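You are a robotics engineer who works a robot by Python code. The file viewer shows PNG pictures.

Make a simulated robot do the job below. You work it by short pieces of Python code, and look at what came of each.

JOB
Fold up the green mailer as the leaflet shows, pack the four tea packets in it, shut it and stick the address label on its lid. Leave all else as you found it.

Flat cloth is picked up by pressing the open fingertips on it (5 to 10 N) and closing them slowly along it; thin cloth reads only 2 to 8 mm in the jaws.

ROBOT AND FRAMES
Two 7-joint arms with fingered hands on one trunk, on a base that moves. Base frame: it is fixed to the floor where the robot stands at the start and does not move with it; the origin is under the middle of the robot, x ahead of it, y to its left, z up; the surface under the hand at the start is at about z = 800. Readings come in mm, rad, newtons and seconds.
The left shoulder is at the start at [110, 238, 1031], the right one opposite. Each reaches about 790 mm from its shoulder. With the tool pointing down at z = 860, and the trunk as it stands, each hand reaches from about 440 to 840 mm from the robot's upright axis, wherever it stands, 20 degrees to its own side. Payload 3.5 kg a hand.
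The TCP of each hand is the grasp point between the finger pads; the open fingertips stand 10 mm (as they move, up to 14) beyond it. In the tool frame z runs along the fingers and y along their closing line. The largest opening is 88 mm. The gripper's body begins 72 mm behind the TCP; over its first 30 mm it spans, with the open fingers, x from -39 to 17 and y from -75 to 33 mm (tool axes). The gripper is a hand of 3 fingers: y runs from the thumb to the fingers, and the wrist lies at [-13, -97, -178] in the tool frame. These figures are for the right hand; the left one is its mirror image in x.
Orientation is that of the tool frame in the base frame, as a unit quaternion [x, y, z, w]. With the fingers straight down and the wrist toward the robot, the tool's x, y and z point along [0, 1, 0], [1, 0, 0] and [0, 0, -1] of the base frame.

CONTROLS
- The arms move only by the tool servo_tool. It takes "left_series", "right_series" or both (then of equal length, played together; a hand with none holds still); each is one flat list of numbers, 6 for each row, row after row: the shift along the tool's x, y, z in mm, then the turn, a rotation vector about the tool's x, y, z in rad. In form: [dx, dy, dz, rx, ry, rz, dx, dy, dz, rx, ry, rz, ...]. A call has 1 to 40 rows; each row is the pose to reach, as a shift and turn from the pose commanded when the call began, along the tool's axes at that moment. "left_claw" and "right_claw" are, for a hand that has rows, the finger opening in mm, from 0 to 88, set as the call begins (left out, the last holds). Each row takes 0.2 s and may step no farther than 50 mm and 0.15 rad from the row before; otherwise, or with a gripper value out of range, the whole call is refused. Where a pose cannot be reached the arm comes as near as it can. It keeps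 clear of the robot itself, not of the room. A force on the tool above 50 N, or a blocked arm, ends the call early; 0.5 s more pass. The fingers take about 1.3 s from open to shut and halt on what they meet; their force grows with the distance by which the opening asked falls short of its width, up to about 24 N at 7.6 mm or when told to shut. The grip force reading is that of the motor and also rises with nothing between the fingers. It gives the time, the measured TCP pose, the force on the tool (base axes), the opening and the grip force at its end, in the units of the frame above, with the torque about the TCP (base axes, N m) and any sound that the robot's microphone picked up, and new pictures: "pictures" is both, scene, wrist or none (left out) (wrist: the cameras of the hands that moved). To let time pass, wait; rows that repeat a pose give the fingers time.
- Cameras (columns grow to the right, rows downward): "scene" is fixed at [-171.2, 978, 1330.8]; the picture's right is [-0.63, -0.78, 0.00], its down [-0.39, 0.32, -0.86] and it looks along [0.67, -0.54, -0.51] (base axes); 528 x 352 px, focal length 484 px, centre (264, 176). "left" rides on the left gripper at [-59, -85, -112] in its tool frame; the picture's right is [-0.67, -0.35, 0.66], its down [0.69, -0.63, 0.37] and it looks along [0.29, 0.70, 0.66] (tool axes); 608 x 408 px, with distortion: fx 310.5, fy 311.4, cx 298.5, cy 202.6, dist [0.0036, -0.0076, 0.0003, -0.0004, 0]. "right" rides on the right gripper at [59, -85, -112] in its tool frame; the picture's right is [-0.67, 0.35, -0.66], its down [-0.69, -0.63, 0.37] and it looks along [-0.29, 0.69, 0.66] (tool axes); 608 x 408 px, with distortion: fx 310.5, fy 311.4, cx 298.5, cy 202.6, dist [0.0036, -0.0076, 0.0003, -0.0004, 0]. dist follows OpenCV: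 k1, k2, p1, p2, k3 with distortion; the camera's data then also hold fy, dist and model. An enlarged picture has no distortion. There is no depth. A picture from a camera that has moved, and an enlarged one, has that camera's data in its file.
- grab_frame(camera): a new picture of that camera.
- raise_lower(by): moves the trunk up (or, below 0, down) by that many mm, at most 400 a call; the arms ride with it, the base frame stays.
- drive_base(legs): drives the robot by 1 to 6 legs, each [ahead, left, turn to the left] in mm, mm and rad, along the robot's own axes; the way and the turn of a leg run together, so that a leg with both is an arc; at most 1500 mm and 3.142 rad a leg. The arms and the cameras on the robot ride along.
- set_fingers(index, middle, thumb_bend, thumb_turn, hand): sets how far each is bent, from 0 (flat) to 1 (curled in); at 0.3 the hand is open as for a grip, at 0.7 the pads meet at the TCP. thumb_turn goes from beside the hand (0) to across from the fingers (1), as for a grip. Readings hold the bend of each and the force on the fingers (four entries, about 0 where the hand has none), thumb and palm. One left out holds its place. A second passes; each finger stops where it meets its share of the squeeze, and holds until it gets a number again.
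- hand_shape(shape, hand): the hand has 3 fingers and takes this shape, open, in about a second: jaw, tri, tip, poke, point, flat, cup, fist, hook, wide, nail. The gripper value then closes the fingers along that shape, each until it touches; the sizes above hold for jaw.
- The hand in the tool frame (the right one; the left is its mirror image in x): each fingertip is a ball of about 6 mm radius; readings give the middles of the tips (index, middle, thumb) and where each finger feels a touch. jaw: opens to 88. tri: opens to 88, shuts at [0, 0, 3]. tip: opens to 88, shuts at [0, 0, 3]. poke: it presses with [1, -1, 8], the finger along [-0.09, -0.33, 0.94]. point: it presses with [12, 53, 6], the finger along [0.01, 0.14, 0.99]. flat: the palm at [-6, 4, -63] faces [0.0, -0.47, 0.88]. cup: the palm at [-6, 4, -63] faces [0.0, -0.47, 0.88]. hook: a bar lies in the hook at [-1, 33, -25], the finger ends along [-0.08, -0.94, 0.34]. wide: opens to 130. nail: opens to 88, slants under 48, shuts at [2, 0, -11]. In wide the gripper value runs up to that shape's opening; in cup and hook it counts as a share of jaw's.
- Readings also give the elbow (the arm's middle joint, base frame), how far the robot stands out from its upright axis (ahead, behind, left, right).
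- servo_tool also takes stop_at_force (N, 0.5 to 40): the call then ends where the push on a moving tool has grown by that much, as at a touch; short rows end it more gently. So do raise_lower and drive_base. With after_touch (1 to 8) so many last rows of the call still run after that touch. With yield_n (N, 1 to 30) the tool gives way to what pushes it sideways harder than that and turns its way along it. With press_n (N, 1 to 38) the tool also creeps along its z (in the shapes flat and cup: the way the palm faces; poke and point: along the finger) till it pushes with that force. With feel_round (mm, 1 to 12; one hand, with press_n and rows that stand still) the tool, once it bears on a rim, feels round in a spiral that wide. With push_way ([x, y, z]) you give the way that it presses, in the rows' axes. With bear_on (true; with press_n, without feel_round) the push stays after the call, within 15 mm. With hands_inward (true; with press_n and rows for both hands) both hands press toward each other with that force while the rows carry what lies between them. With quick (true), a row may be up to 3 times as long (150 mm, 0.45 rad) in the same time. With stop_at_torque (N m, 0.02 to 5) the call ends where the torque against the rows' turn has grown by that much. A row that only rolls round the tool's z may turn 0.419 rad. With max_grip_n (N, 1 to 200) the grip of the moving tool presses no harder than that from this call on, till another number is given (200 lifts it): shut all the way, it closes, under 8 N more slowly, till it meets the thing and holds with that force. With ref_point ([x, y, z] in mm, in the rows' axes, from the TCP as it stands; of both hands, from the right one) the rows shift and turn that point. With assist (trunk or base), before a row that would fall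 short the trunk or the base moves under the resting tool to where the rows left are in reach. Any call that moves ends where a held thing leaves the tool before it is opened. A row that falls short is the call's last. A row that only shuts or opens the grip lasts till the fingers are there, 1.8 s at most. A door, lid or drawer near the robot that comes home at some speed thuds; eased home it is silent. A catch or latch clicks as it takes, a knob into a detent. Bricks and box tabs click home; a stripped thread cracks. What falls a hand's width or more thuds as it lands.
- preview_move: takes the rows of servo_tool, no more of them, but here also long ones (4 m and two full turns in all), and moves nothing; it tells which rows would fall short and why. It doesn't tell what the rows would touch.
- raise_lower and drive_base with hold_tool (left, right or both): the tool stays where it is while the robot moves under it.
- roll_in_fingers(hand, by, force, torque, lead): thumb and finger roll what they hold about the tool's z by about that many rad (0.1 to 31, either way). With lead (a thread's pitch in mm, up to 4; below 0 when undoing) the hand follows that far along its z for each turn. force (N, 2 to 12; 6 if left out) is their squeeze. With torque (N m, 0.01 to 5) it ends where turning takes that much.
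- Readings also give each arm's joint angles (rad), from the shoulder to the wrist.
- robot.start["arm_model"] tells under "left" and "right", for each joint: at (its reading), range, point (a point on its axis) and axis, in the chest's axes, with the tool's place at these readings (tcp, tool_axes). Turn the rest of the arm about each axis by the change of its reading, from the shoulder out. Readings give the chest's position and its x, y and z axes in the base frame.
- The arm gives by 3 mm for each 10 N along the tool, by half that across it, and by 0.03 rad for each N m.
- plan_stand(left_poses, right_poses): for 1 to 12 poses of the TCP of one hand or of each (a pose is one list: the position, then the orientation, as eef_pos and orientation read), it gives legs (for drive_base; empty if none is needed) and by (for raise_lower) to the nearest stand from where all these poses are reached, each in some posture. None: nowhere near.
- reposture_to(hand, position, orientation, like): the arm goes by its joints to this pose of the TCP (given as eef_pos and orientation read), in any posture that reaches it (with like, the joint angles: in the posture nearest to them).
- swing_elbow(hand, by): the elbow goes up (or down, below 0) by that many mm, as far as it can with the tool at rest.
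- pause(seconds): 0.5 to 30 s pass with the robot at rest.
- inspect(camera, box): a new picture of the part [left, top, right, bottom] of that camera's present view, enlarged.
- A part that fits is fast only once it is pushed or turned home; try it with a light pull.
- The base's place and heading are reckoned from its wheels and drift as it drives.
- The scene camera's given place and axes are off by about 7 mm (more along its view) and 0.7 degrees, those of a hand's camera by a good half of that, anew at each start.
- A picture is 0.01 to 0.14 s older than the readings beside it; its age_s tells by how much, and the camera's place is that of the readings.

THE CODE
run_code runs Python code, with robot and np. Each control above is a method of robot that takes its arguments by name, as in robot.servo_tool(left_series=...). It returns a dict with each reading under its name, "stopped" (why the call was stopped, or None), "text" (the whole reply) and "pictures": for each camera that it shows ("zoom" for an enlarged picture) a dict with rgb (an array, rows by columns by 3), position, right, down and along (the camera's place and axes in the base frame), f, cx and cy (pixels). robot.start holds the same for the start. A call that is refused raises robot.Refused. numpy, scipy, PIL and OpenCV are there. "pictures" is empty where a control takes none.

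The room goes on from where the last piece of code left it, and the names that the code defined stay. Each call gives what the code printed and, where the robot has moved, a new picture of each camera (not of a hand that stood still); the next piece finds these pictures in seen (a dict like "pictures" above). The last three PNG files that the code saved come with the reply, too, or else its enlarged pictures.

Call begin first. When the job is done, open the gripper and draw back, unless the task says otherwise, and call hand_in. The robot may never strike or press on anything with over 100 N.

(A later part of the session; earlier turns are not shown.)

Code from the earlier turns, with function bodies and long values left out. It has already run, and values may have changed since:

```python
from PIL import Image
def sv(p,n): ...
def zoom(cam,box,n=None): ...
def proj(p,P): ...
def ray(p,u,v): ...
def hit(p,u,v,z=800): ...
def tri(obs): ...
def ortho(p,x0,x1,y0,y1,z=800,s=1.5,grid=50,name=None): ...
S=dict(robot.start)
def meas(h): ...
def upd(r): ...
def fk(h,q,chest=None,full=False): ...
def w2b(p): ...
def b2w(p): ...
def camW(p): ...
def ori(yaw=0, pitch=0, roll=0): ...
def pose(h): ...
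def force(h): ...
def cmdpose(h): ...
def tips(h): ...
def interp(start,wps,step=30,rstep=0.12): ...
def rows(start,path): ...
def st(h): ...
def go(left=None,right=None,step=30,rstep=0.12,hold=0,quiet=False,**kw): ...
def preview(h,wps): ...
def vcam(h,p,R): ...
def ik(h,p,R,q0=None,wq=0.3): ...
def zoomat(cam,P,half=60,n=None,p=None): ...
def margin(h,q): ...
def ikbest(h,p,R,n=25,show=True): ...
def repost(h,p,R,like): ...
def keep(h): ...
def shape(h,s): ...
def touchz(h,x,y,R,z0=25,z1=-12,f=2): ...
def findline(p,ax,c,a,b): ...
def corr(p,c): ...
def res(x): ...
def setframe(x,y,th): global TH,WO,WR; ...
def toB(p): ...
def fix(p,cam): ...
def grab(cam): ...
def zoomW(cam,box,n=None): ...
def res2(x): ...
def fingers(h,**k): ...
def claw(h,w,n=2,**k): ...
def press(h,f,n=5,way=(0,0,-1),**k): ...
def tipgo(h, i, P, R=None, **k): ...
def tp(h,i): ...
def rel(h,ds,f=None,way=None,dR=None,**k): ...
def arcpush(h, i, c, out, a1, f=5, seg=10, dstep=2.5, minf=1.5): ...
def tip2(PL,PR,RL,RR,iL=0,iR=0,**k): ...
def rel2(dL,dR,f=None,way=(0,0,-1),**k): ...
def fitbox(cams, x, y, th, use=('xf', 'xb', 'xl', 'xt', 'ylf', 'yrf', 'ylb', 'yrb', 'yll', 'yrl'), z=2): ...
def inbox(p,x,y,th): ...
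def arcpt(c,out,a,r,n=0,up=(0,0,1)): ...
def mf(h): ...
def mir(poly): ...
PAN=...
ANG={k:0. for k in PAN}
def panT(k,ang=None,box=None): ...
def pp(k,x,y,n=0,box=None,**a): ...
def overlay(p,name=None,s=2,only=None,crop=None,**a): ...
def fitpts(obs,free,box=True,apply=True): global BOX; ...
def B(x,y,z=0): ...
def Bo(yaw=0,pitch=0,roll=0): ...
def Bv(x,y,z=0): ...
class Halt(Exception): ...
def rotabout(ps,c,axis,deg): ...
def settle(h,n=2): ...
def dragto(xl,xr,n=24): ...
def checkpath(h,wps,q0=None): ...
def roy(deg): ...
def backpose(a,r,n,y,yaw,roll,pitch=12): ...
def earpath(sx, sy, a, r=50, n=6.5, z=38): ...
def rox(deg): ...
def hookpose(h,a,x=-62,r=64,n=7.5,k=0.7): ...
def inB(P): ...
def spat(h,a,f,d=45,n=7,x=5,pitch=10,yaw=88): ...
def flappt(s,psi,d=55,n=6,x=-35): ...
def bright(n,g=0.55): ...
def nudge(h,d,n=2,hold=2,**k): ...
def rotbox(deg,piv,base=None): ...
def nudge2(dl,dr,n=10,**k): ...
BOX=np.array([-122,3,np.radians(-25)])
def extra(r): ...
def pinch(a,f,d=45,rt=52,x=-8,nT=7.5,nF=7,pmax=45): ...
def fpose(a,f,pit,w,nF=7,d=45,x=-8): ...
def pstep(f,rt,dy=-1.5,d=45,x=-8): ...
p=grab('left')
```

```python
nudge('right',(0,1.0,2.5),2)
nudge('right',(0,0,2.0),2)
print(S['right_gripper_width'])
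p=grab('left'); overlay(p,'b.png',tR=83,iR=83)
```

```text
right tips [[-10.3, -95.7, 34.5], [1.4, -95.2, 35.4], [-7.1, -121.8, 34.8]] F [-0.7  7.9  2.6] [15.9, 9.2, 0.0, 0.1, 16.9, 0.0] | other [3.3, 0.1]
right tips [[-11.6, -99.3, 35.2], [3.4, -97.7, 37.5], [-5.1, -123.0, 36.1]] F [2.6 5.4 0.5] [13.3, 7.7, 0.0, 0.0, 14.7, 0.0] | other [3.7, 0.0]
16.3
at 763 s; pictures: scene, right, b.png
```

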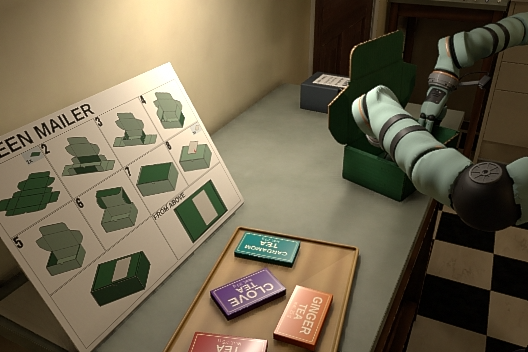

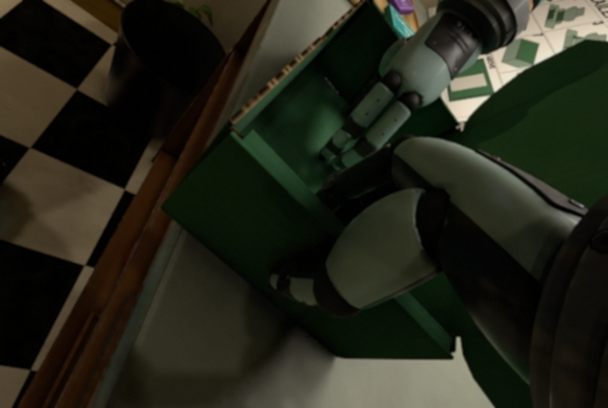

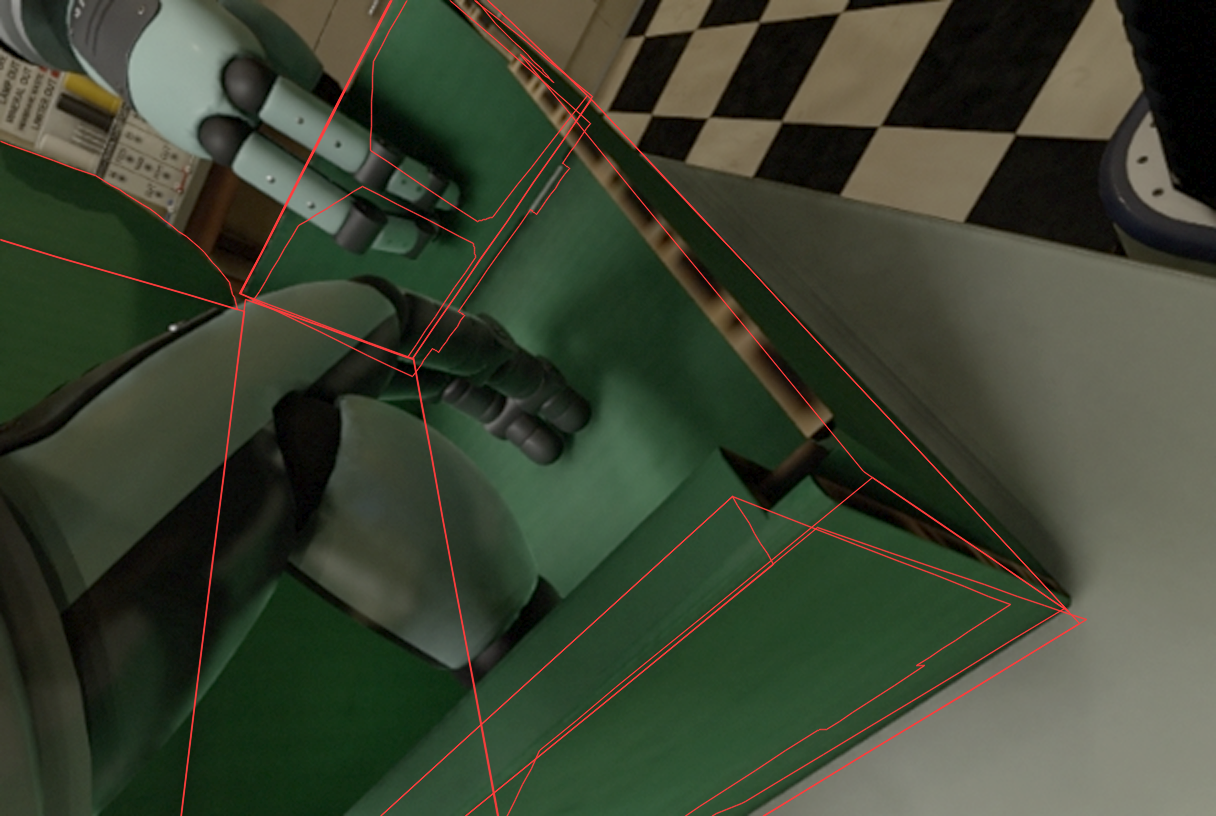

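```python
nudge('right',(0,0,2.0),2)
print(S['right_gripper_width'])
claw('right',4,4)
print(np.round(force('right'),1), np.round(inB(tips('right')),1))
p=grab('left'); overlay(p,'b.png',tR=85,iR=85)
```

```text
right tips [[-12.3, -98.2, 35.8], [2.8, -97.0, 37.1], [-5.0, -123.4, 36.7]] F [3.4 5.8 0.1] [12.1, 6.6, 0.1, 0.0, 12.1, 0.0] | other [3.9, 0.1]
16.3
right w 15.3 [[6.2, 9.9, 1.6], [-10.1, 9.6, 1.0], [-0.8, -11.8, 0.3]] [10.7, 6.3, 0.0, 0.1, 14.5, 0.1]
[-0.1  3.2  0. ] [[ -12.6  -99.6   35.4]
 [   3.7  -99.9   35.9]
 [  -5.6 -121.3   37.4]]
at 765 s; pictures: scene, b.png
```

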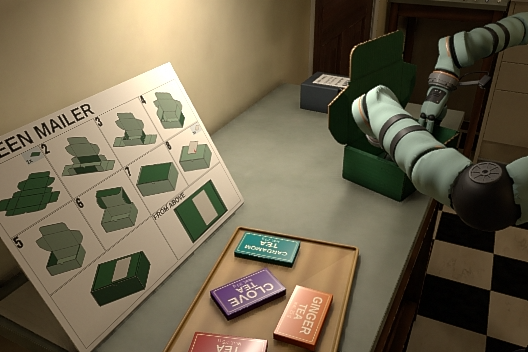

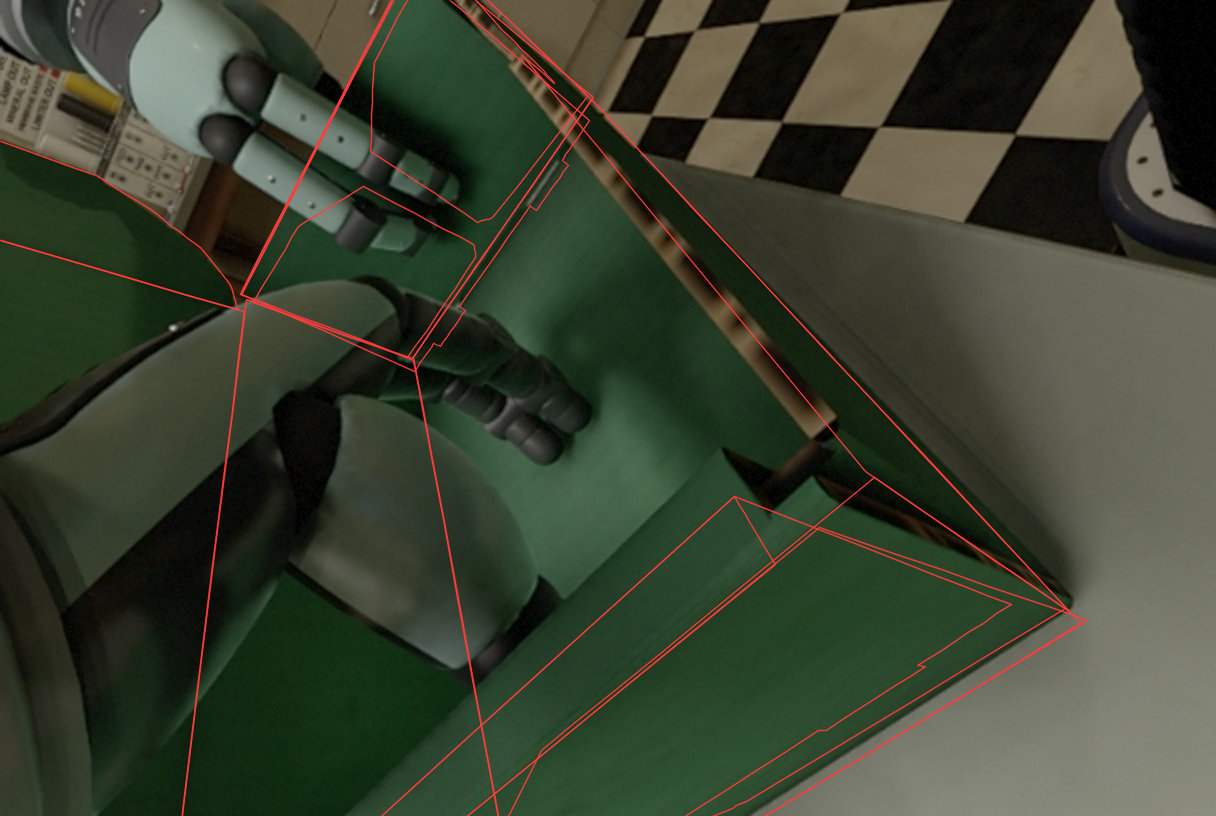

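```python
r=upd(robot.pause(seconds=1.0)); print(r['text'])
z=zoom('left',[240,50,330,130],'a.png')
z=zoom('left',[130,20,300,170],'b.png')
```

```text
t: 765.9
left_eef_pos: [341.6, 206.6, 812.2]
left_orientation: [0.996, 0.074, 0.054, 0.002]
left_wrist_force: [0.2, -1.7, 20.9]
left_mean force: [-0.58, -1.05, 21.01]
left_still pressing with: 20
left_wrist_torque: [0.38, 0.12, 0.03]
left_gripper_width: 58.7
left_finger_force: 0.5
left_shape: jaw
left_bend: [0.42, 0.42, 0.44, 1.0]
left_finger forces: [6.0, 0.0, 0.0, 0.1, 15.0, 0.0]
left_fingertips: [[-3.6, 37.2, 2.6], [8.2, 37.0, 3.1], [2.7, -36.9, 2.1]]
left_touch: [[-7.0, 39.9, 8.8], -, [-1.3, -42.0, 8.0]]
left_joint angles: [1.255, 0.661, -0.92, 1.358, 2.093, -1.41, -0.682]
left_elbow: [51.9, 411.2, 983.5]
right_eef_pos: [355.0, 51.4, 838.5]
right_orientation: [-0.05, 0.999, -0.019, -0.002]
right_wrist_force: [-1.1, -1.1, 0.0]
right_mean force: [-0.23, 1.2, 0.01]
right_wrist_torque: [0.01, 0.02, -0.01]
right_gripper_width: 10.2
right_finger_force: 23.1
right_shape: jaw
right_bend: [0.71, 0.71, 0.64, 1.0]
right_finger forces: [9.1, 7.8, 0.1, 0.1, 17.2, 0.0]
right_fingertips: [[7.4, 6.6, 2.0], [-10.1, 7.3, -0.2], [-1.9, -10.3, 0.7]]
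right_touch: [[6.6, 3.0, 1.9], [-10.6, 2.9, 1.2], [-0.8, -5.9, 1.0]]
right_joint angles: [1.337, 1.052, -1.168, 1.82, 1.885, -1.044, -0.024]
right_elbow: [309.2, -312.5, 1052.7]
trunk travel left (down, up): [-168.0, 286.0]
robot x, y, heading: [-156.1, -42.4, 0.387]
stands out: [629.0, 252.0, 414.0, 492.0]
chest position: [-121.0, -28.3, 1086.2]
chest axes: [[0.9046, 0.3669, -0.2171], [-0.3757, 0.9268, 0.0009], [0.2015, 0.0808, 0.9761]]
at 766 s; pictures: scene, right, a.png, b.png
```

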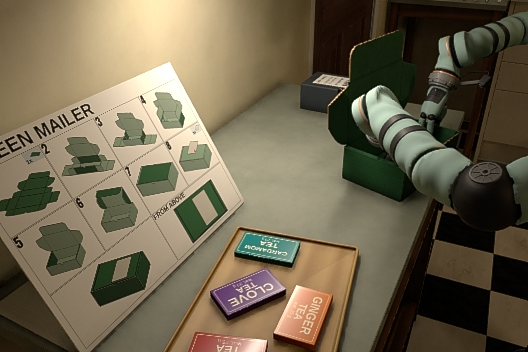

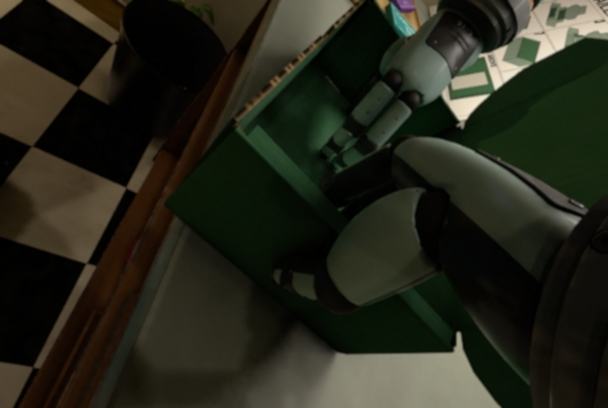

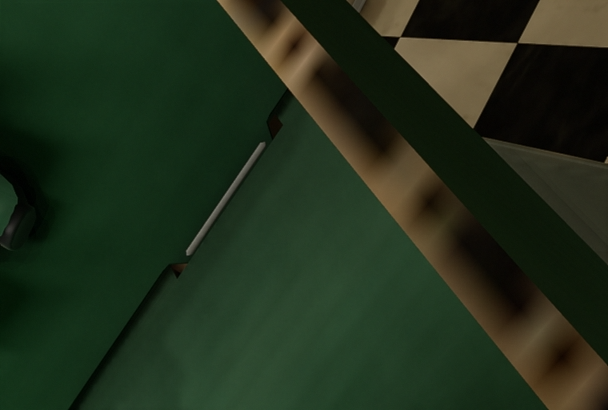

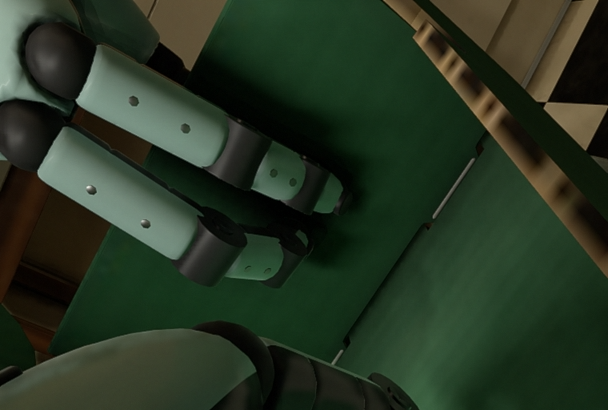

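```python
claw('right',0,5)
r=upd(robot.pause(seconds=2.0)); extra(r); st('right'); print(S['right_fingertips'])
z=zoom('left',[240,50,330,130],'a.png')
z=zoom('left',[130,20,300,170],'b.png')
```

```text
right w 8.9 [[0.7, 6.4, 2.0], [-9.9, 6.2, -0.1], [-2.5, -9.8, 2.2]] [12.0, 7.7, 0.0, 0.0, 19.9, 0.0]
right p [-141.5 -117.9   38.4] z [-0.01 -0.03 -1.  ] y [ 0.29  0.95 -0.04] F [-1.6  0.5  0. ] w 7.7 ff [9.1, 8.7, 0.0, 0.0, 18.9, 0.0] jaw q [1.34, 1.05, -1.17, 1.82, 1.89, -1.04, -0.03]
[[4.4, 6.5, 1.7], [-11.8, 7.0, 1.5], [-1.8, -9.4, 0.7]]
at 769 s; pictures: scene, a.png, b.png
```

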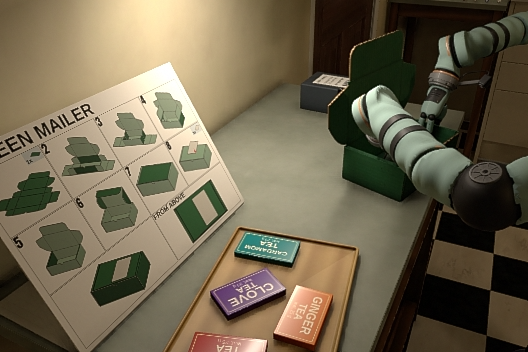

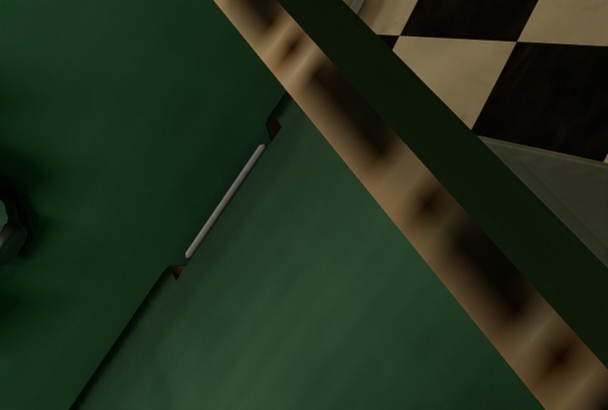

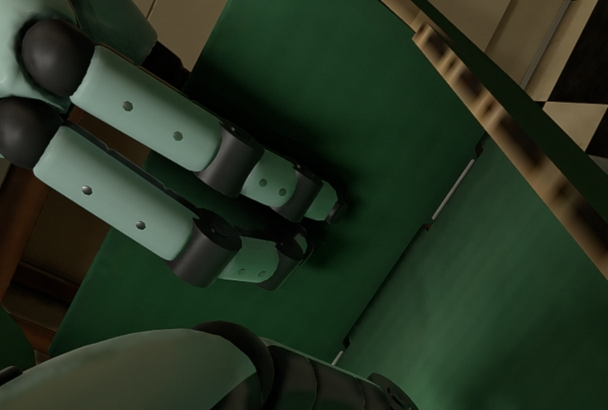

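```python
p=grab('right')
z=zoomat('right',B(-36,104,2),30,'a.png',p=p)
im=np.array(Image.open('a.png')); Image.fromarray((255*(im/255.)**0.55).astype(np.uint8)).save('a.png')
z=zoom('left',[255,65,300,110],'b.png')
im=np.array(Image.open('b.png')); Image.fromarray((255*(im/255.)**0.55).astype(np.uint8)).save('b.png')
```

```text
at 769 s; pictures: a.png, b.png
```

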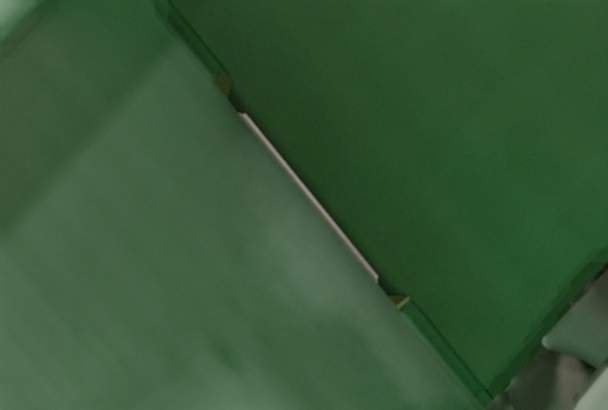

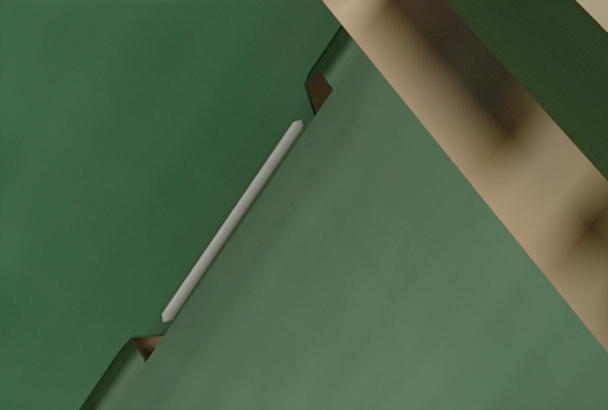

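```python
nudge('right',(0,0,-3),2)
nudge('right',(0,0,-2),2)
z=zoom('left',[255,65,300,110],'a.png')
im=np.array(Image.open('a.png')); Image.fromarray((255*(im/255.)**0.55).astype(np.uint8)).save('a.png')
nudge('right',(0,0,2),2)
claw('right',14,5)
z=zoom('left',[255,65,300,110],'b.png')
im=np.array(Image.open('b.png')); Image.fromarray((255*(im/255.)**0.55).astype(np.uint8)).save('b.png')
z=zoom('left',[130,20,300,190],'c.png')
```

```text
right tips [[-11.2, -104.5, 36.1], [4.7, -103.8, 37.7], [-4.9, -120.3, 37.6]] F [-2.  -0.3  0.9] [10.6, 9.6, 0.1, 0.0, 19.4, 0.1] | other [3.8, 0.0]
right tips [[-11.7, -104.1, 35.4], [4.1, -103.5, 37.0], [-5.5, -120.0, 37.0]] F [-1.2  1.   5.3] [10.9, 9.7, 0.0, 0.1, 20.6, 0.0] | other [3.9, 0.1]
right tips [[-10.4, -105.5, 34.9], [4.0, -103.4, 37.2], [-5.6, -119.9, 37.2]] F [-0.4 -0.6  3.4] [10.3, 8.9, 0.1, 0.1, 20.1, 0.1] | other [3.5, 0.0]
  > heard: click, click
right w 13.9 [[3.4, 8.9, 2.6], [-11.7, 9.0, 1.1], [-1.7, -13.6, 1.7]] [0.1, 0.5, 0.0, 0.0, 0.1, 0.1]
at 774 s; pictures: scene, right, a.png, b.png, c.png
```

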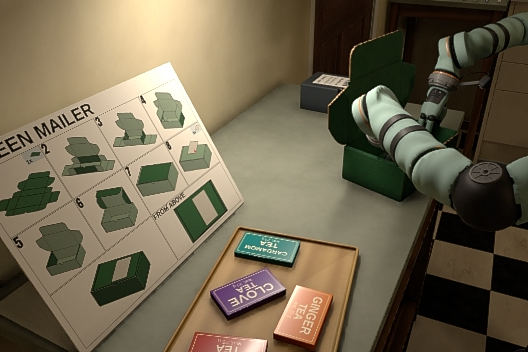

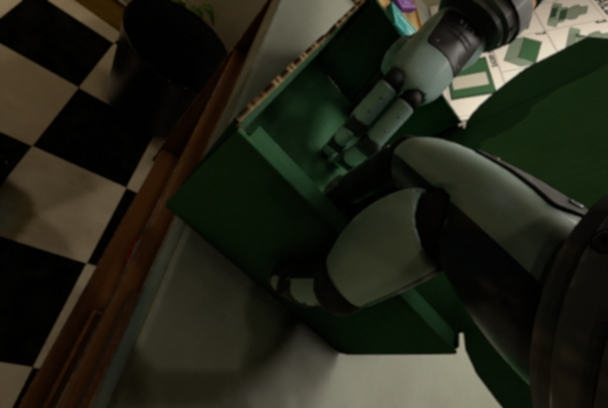

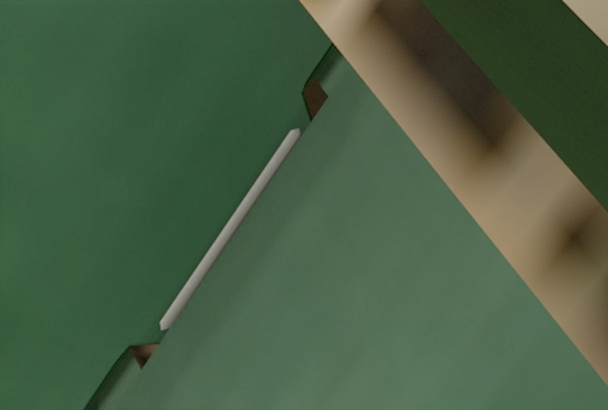

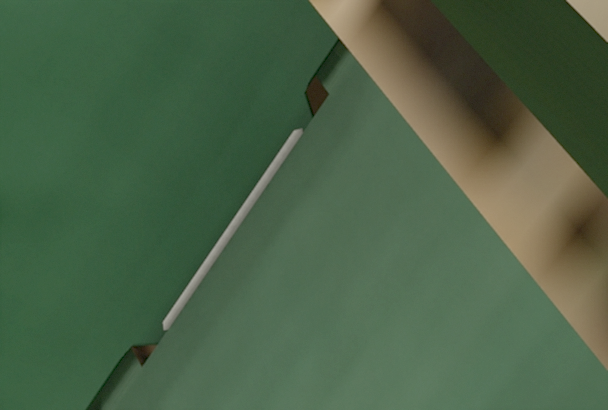

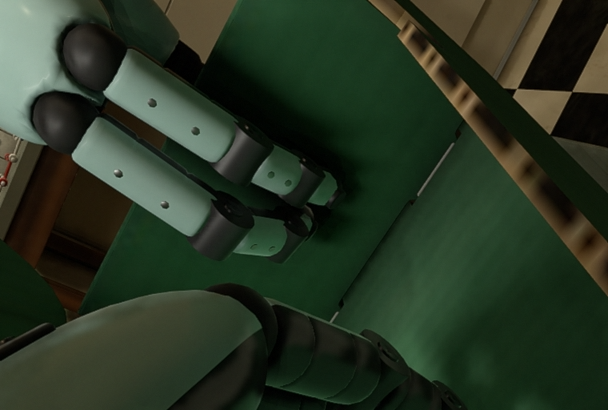

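```python
p,R=pose('left')
go(left=(p+np.array([0,0,15]),R),step=8)
go(left=(p+np.array([0,0,125])+Bv(-25,0,0),R),step=25)
ANG.update(tR=90,iR=90)
pl=grab('left'); overlay(pl,'a.png')
pr=grab('right'); overlay(pr,'b.png')
```

```text
left p [-92.5  33.4  21.9] z [ 0.1  -0.05 -0.99] y [-0.25 -0.97  0.02] F [ 0.2  0.8 -0.7] w 59.1 ff [0.0, 0.0, 0.1, 0.0, 0.0, 0.0] jaw q [1.27, 0.68, -0.91, 1.38, 2.12, -1.43, -0.66]
left p [-118.9   40.1  139.4] z [ 0.1  -0.04 -0.99] y [-0.26 -0.97  0.01] F [ 0.9 -0.6  0.1] w 59.1 ff [0.1, 0.1, 0.0, 0.1, 0.0, 0.1] jaw q [1.44, 0.83, -0.88, 1.58, 2.28, -1.54, -0.41]
at 777 s; pictures: scene, left, a.png, b.png
```

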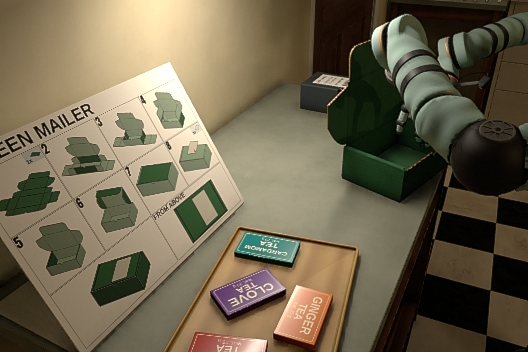

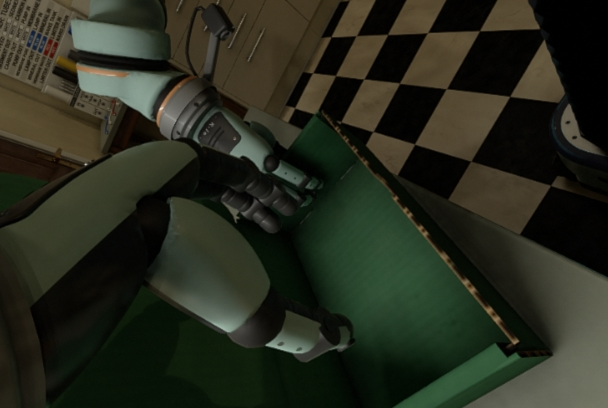

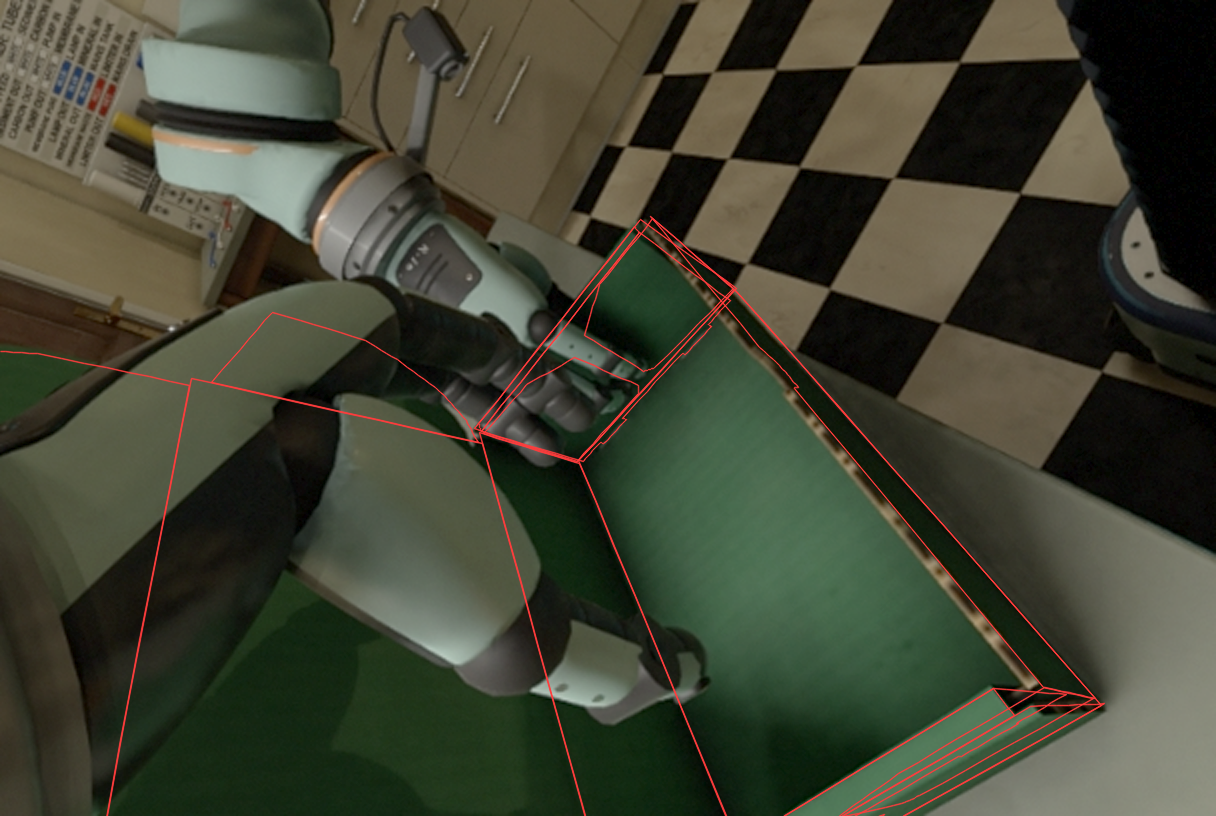

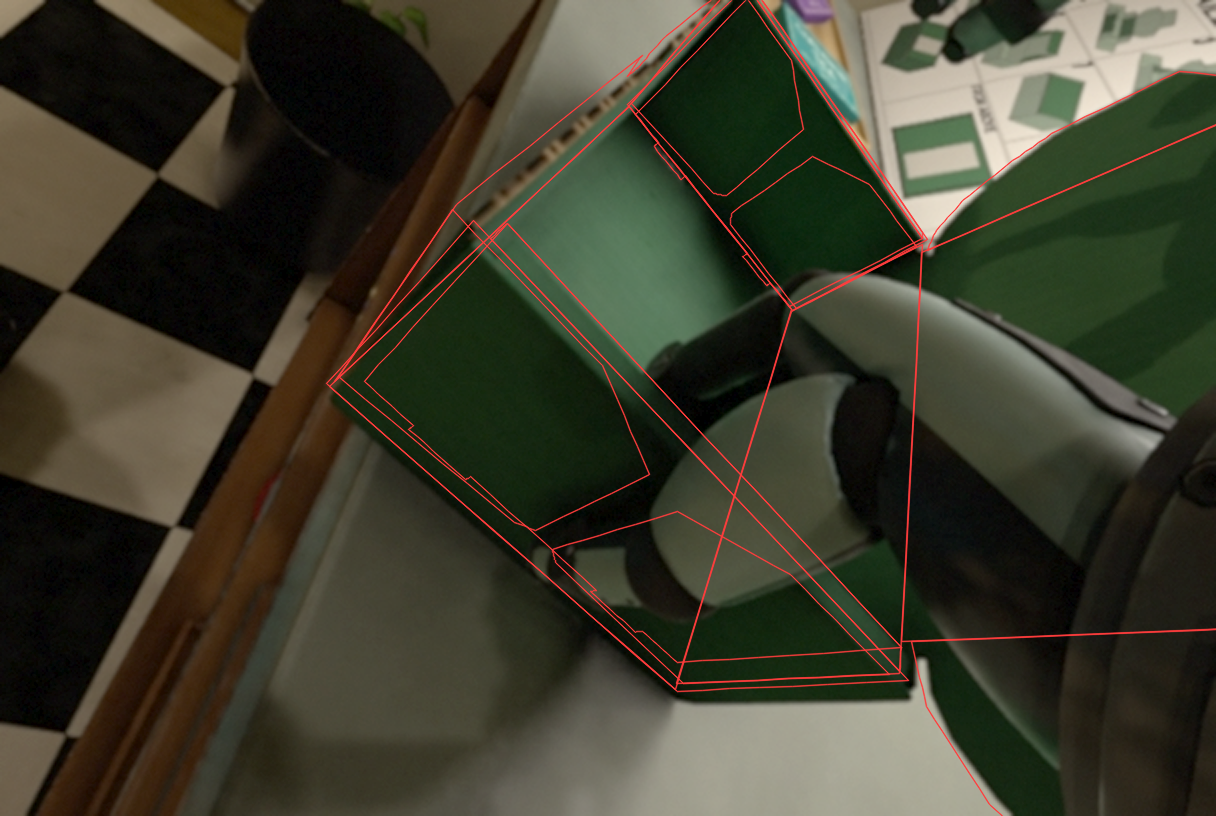

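```python
go(left=(np.array([-150,190,170.]),ori(-70,0,0)))
claw('right',3,4,max_grip_n=12)
p,R=pose('right')
print(np.round(inB(p),1), np.round(force('right'),1))
dyaw=-BOX[2]
def Rz(a): return np.array([[np.cos(a),-np.sin(a),0],[np.sin(a),np.cos(a),0],[0,0,1]])
tgt=np.array([-90,-117,p[2]+1.0])
go(right=(tgt,Rz(dyaw)@R),step=6,rstep=0.03,hold=2)
pb=np.array([-5.,-112.5])
BOX=np.array([tgt[0]-pb[0],tgt[1]-pb[1],0.0])
pl=grab('left'); overlay(pl,'a.png')
pr=grab('right'); overlay(pr,'b.png')
```

```text
left p [-150.5  188.   169. ] z [ 0. -0. -1.] y [ 0.34 -0.94  0.  ] F [ 0.9  0.1 -0.9] w 59.3 ff [0.1, 0.0, 0.0, 0.0, 0.2, 0.0] jaw q [1.26, 1.37, -0.78, 1.93, 2.25, -1.33, -0.0]
right w 8.3 [[5.0, 8.9, 2.7], [-9.8, 9.0, 2.7], [-0.7, -7.9, 2.5]] [6.5, 2.7, 0.0, 0.0, 9.4, 0.0]
[  -7.2 -111.6   35.1] [-0.3  0.   0.7]
right p [ -89.8 -117.3   36.8] z [ 0.   -0.04 -1.  ] y [-0.    1.   -0.04] F [-0.1  0.2 -0.6] w 8.9 ff [6.8, 2.9, 0.0, 0.0, 9.7, 0.0] jaw q [1.37, 0.87, -1.1, 1.43, 2.22, -1.31, -0.52]
at 783 s; pictures: scene, right, left, a.png, b.png
```

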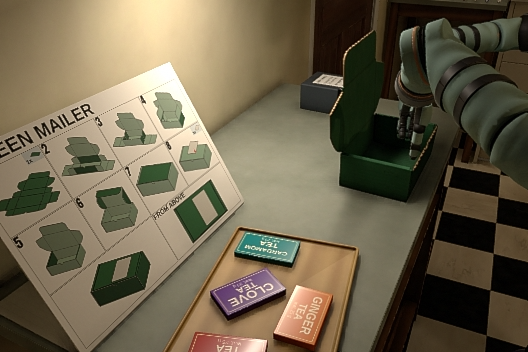

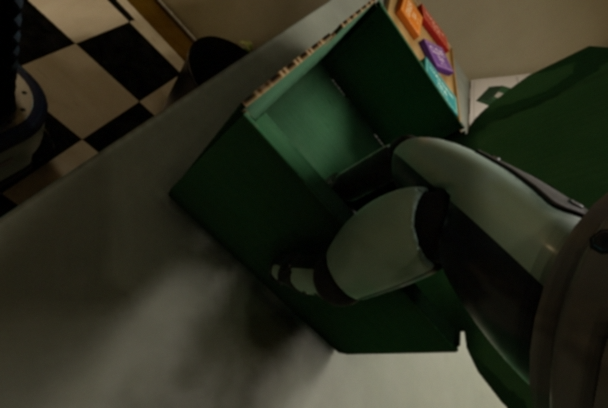

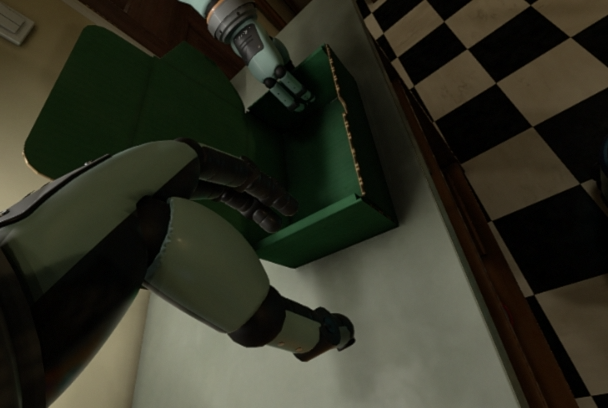

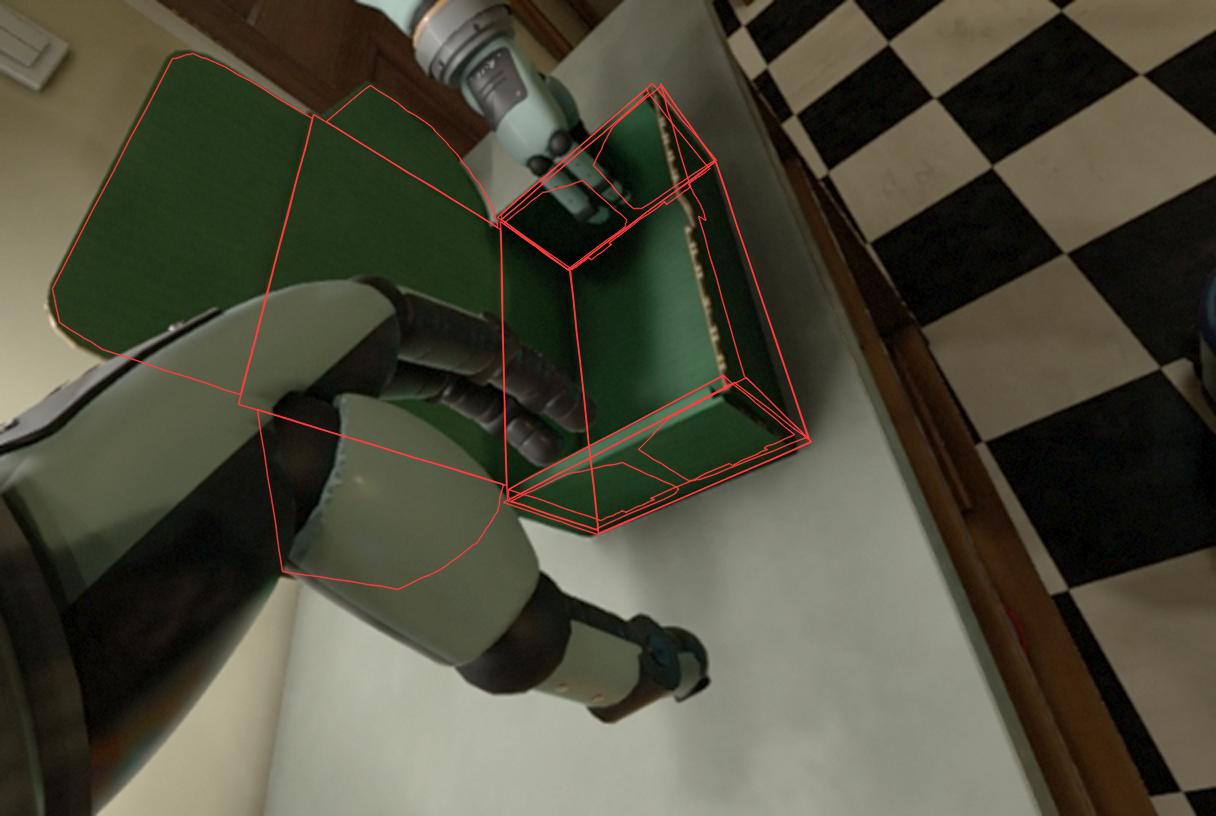

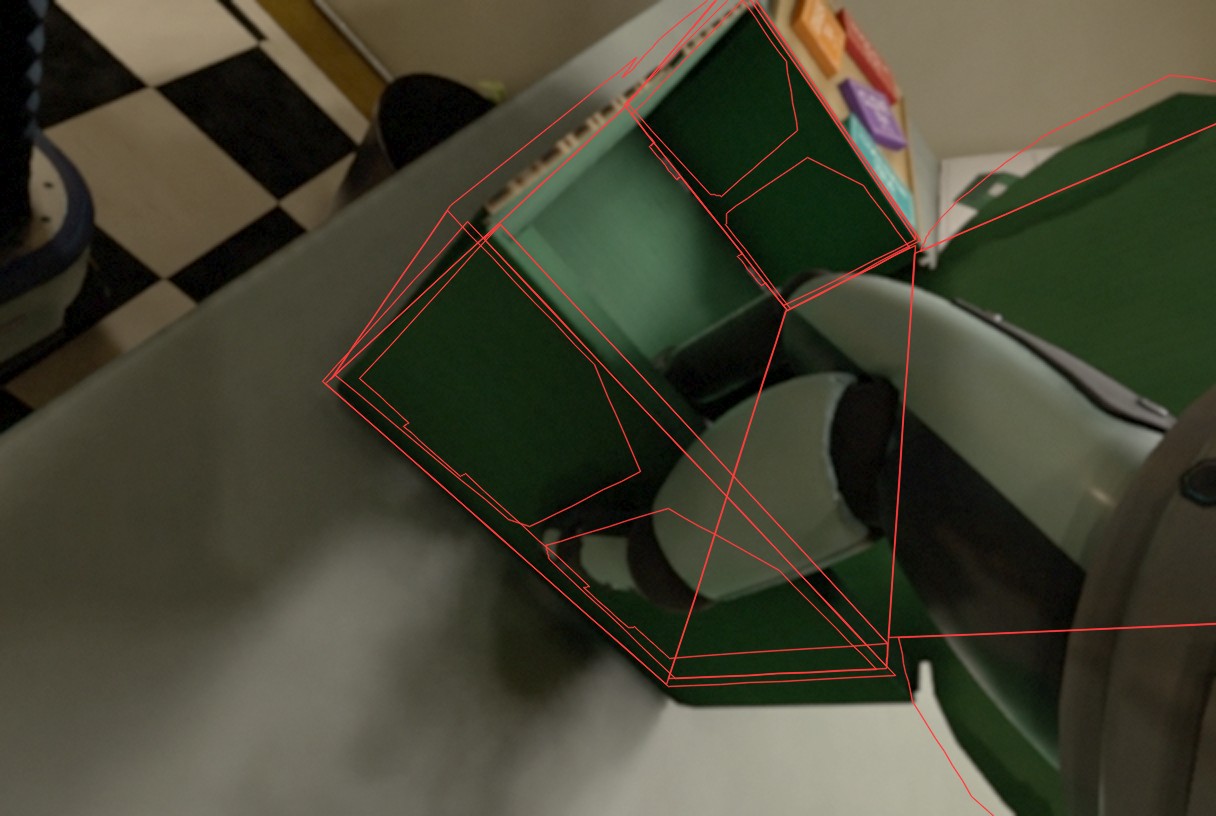

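```python
claw('right',30,4,max_grip_n=200)
p,R=pose('right')
go(right=[(p+np.array([0,0,85]),R),(np.array([-130,-200,160.]),ori(70,0,0))],step=20)
pl=grab('left'); pr=grab('right')
ANG['front']=90
overlay(pl,'a.png'); overlay(pr,'b.png')
for k,v in PAN.items(): print(k,v[0],v[1],v[2],v[3])
```

```text
right w 29.0 [[5.0, 20.3, 3.1], [-9.2, 21.0, 2.3], [-0.3, -20.6, 2.4]] [0.0, 0.0, 0.1, 0.0, 0.0, 0.1]
right p [-130.3 -199.9  161.9] z [-0.01  0.   -1.  ] y [0.34 0.94 0.  ] F [-0.3 -0.4  1. ] w 29.0 ff [0.0, 0.0, 0.0, 0.1, 0.0, 0.1] jaw q [1.44, 1.33, -1.02, 1.81, 2.3, -1.25, -0.14]
base None None None [(-69, -112), (69, -112), (69, 112), (-69, 112)]
front base (-69, 0) (0, 1) [(-69, -110), (-142, -110), (-142, -11), (-132, -5), (-132, 5), (-142, 11), (-142, 110), (-69, 110)]
back base (69, 0) (0, -1) [(69, -110), (141.6, -110), (141.6, 110), (69, 110)]
lid back (141.6, 0) (0, -1) [(141.6, -101.5), (275.2, -101.5), (275.2, 101.5), (141.6, 101.5)]
tuck lid (275.2, 0) (0, -1) [(275.2, -97), (322, -96), (336, -91), (342, -78), (342, 78), (336, 91), (322, 96), (275.2, 97)]
efL front (0, 110) (1, 0) [(-72, 110), (-72, 170), (-76, 175), (-124, 175), (-138, 149), (-140.5, 110)]
ebL back (0, 110) (1, 0) [(72, 110), (72, 170), (76, 175), (124, 175), (137, 149), (139, 110)]
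sL base (0, 112) (1, 0) [(-70, 112), (-70, 187), (70, 187), (70, 112)]
tL sL (0, 187) (1, 0) [(-66, 187), (-66, 193), (66, 193), (66, 187)]
iL tL (0, 193) (1, 0) [(-66, 193), (-64, 265), (-47, 265), (-47, 268), (-26, 268), (-26, 265), (26, 265), (26, 268), (47, 268), (47, 265), (64, 265), (66, 193)]
dL lid (0, 101.5) (1, 0) [(144, 101.5), (148, 118), (160, 137), (180, 154), (200, 165.5), (247, 165.5), (268, 101.5)]
efR front (0, -110) (-1, 0) [(-72, -110), (-72, -170), (-76, -175), (-124, -175), (-138, -149), (-140.5, -110)]
ebR back (0, -110) (-1, 0) [(72, -110), (72, -170), (76, -175), (124, -175), (137, -149), (139, -110)]
sR base (0, -112) (-1, 0) [(-70, -112), (-70, -187), (70, -187), (70, -112)]
tR sR (0, -187) (-1, 0) [(-66, -187), (-66, -193), (66, -193), (66, -187)]
iR tR (0, -193) (-1, 0) [(-66, -193), (-64, -265), (-47, -265), (-47, -268), (-26, -268), (-26, -265), (26, -265), (26, -268), (47, -268), (47, -265), (64, -265), (66, -193)]
dR lid (0, -101.5) (-1, 0) [(144, -101.5), (148, -118), (160, -137), (180, -154), (200, -165.5), (247, -165.5), (268, -101.5)]
at 788 s; pictures: scene, right, a.png, b.png
```

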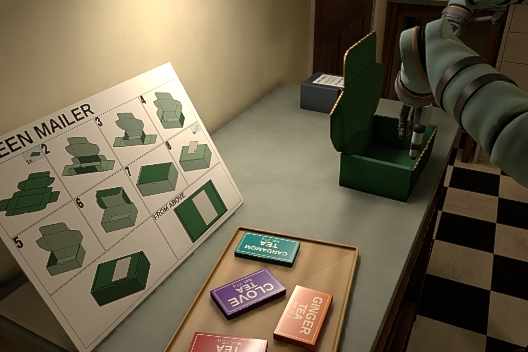

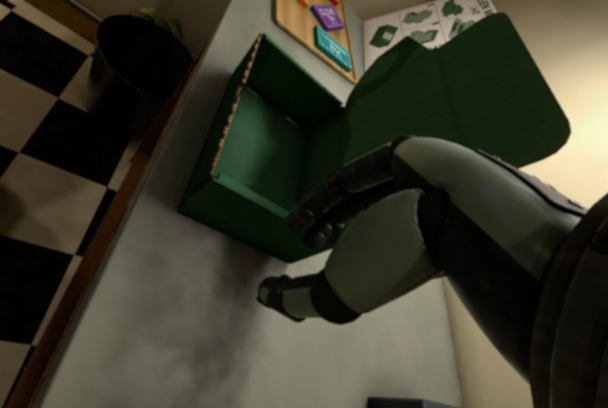

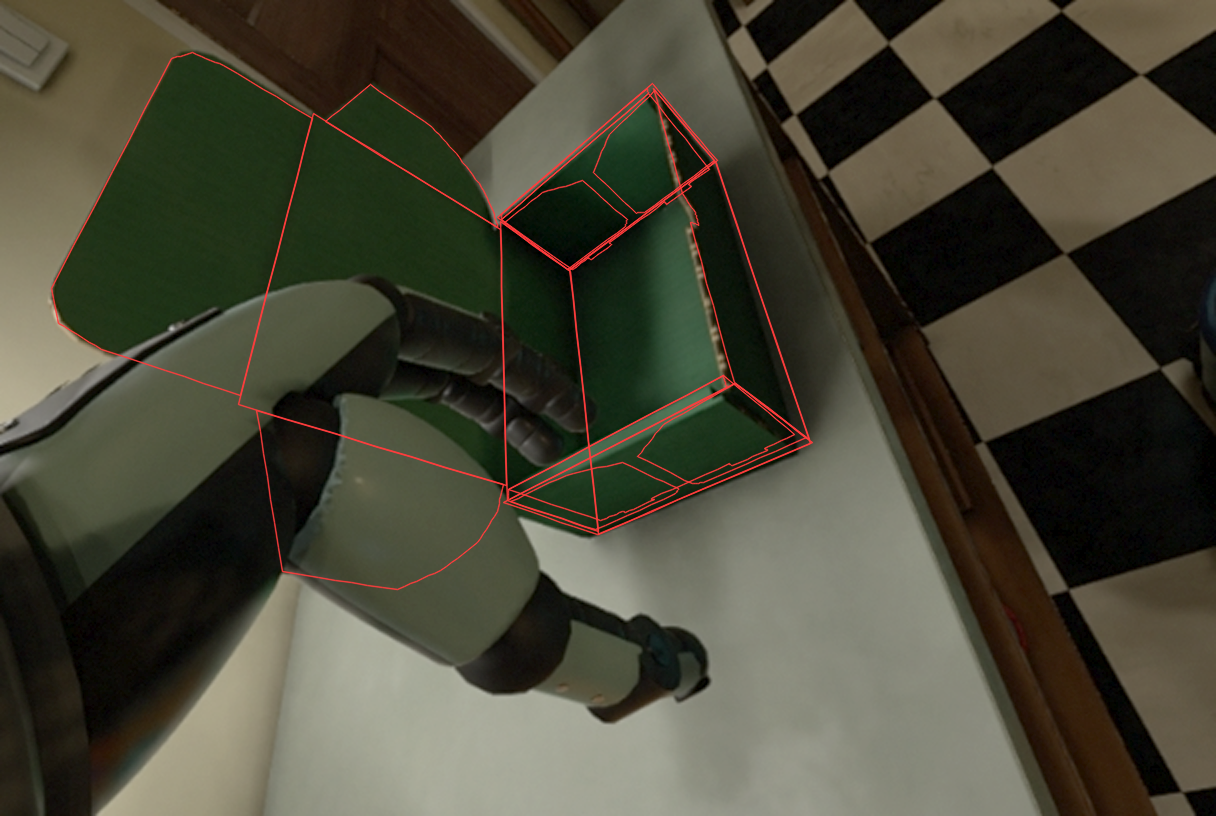

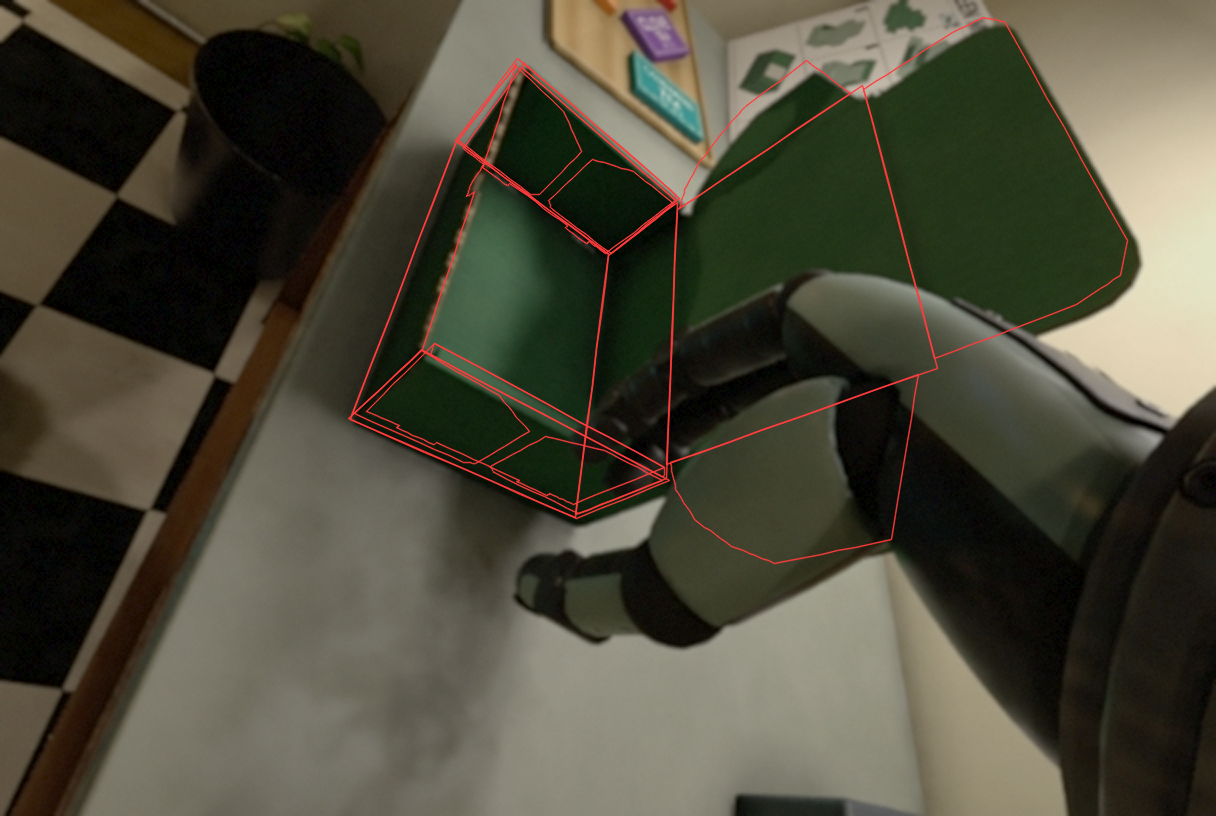

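```python
fitpts([(pl,2,'base',-69,112,800,447),(pl,2,'base',69,112,590,536),(pl,2,'dR',247,-165.5,367,83),
        (pr,2,'base',-69,-112,357,423),(pr,2,'base',69,-112,581,525),(pr,2,'dL',247,165.5,815,73),(pr,2,'lid',275.2,101.5,868,97)],['lid'])
overlay(pr,'b.png')
```

```text
fit [-79.917, -6.042, -0.014, -4.355] res [-1.5, 0.0, -0.2, -1.4, 0.2, 1.3, -0.2, -0.0, -1.1, -0.8, -0.6, -0.9, 0.9, -0.4]
at 788 s; pictures: b.png
```

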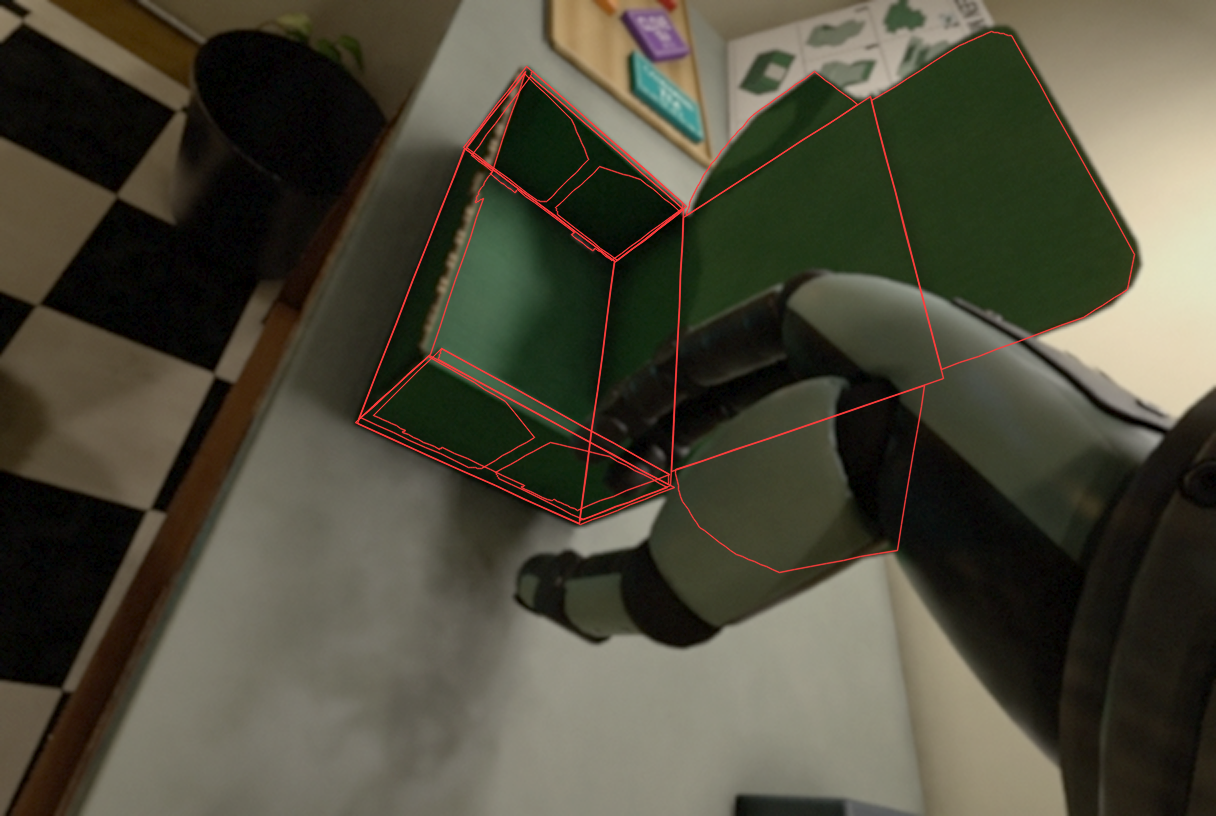

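```python
for uv in [(185,215),(230,262),(280,285),(180,150)]:
    print(uv,np.round(hit(pr,uv[0]/2,uv[1]/2,-800)))
print(S['stands out'],S['robot x, y, heading'],np.round(b2w([*S['robot x, y, heading'][:2],800])))
ortho(pr,-1200,200,-600,1800,z=-800,s=0.45,grid=200,name='a.png')
ps=grab('scene'); ortho(ps,-200,200,250,750,z=15,s=1.8,grid=50,name='b.png')
ortho(pr,-200,200,250,750,z=20,s=1.8,grid=50,name='c.png');
```

```text
(185, 215) [-359.  554. -800.]
(230, 262) [-265.  508. -800.]
(280, 285) [-177.  514. -800.]
(180, 150) [-422.  680. -800.]
[557.0, 252.0, 557.0, 538.0] [-156.1, -42.3, 0.387] [-649.   -4.    0.]
at 788 s; pictures: a.png, b.png, c.png
```

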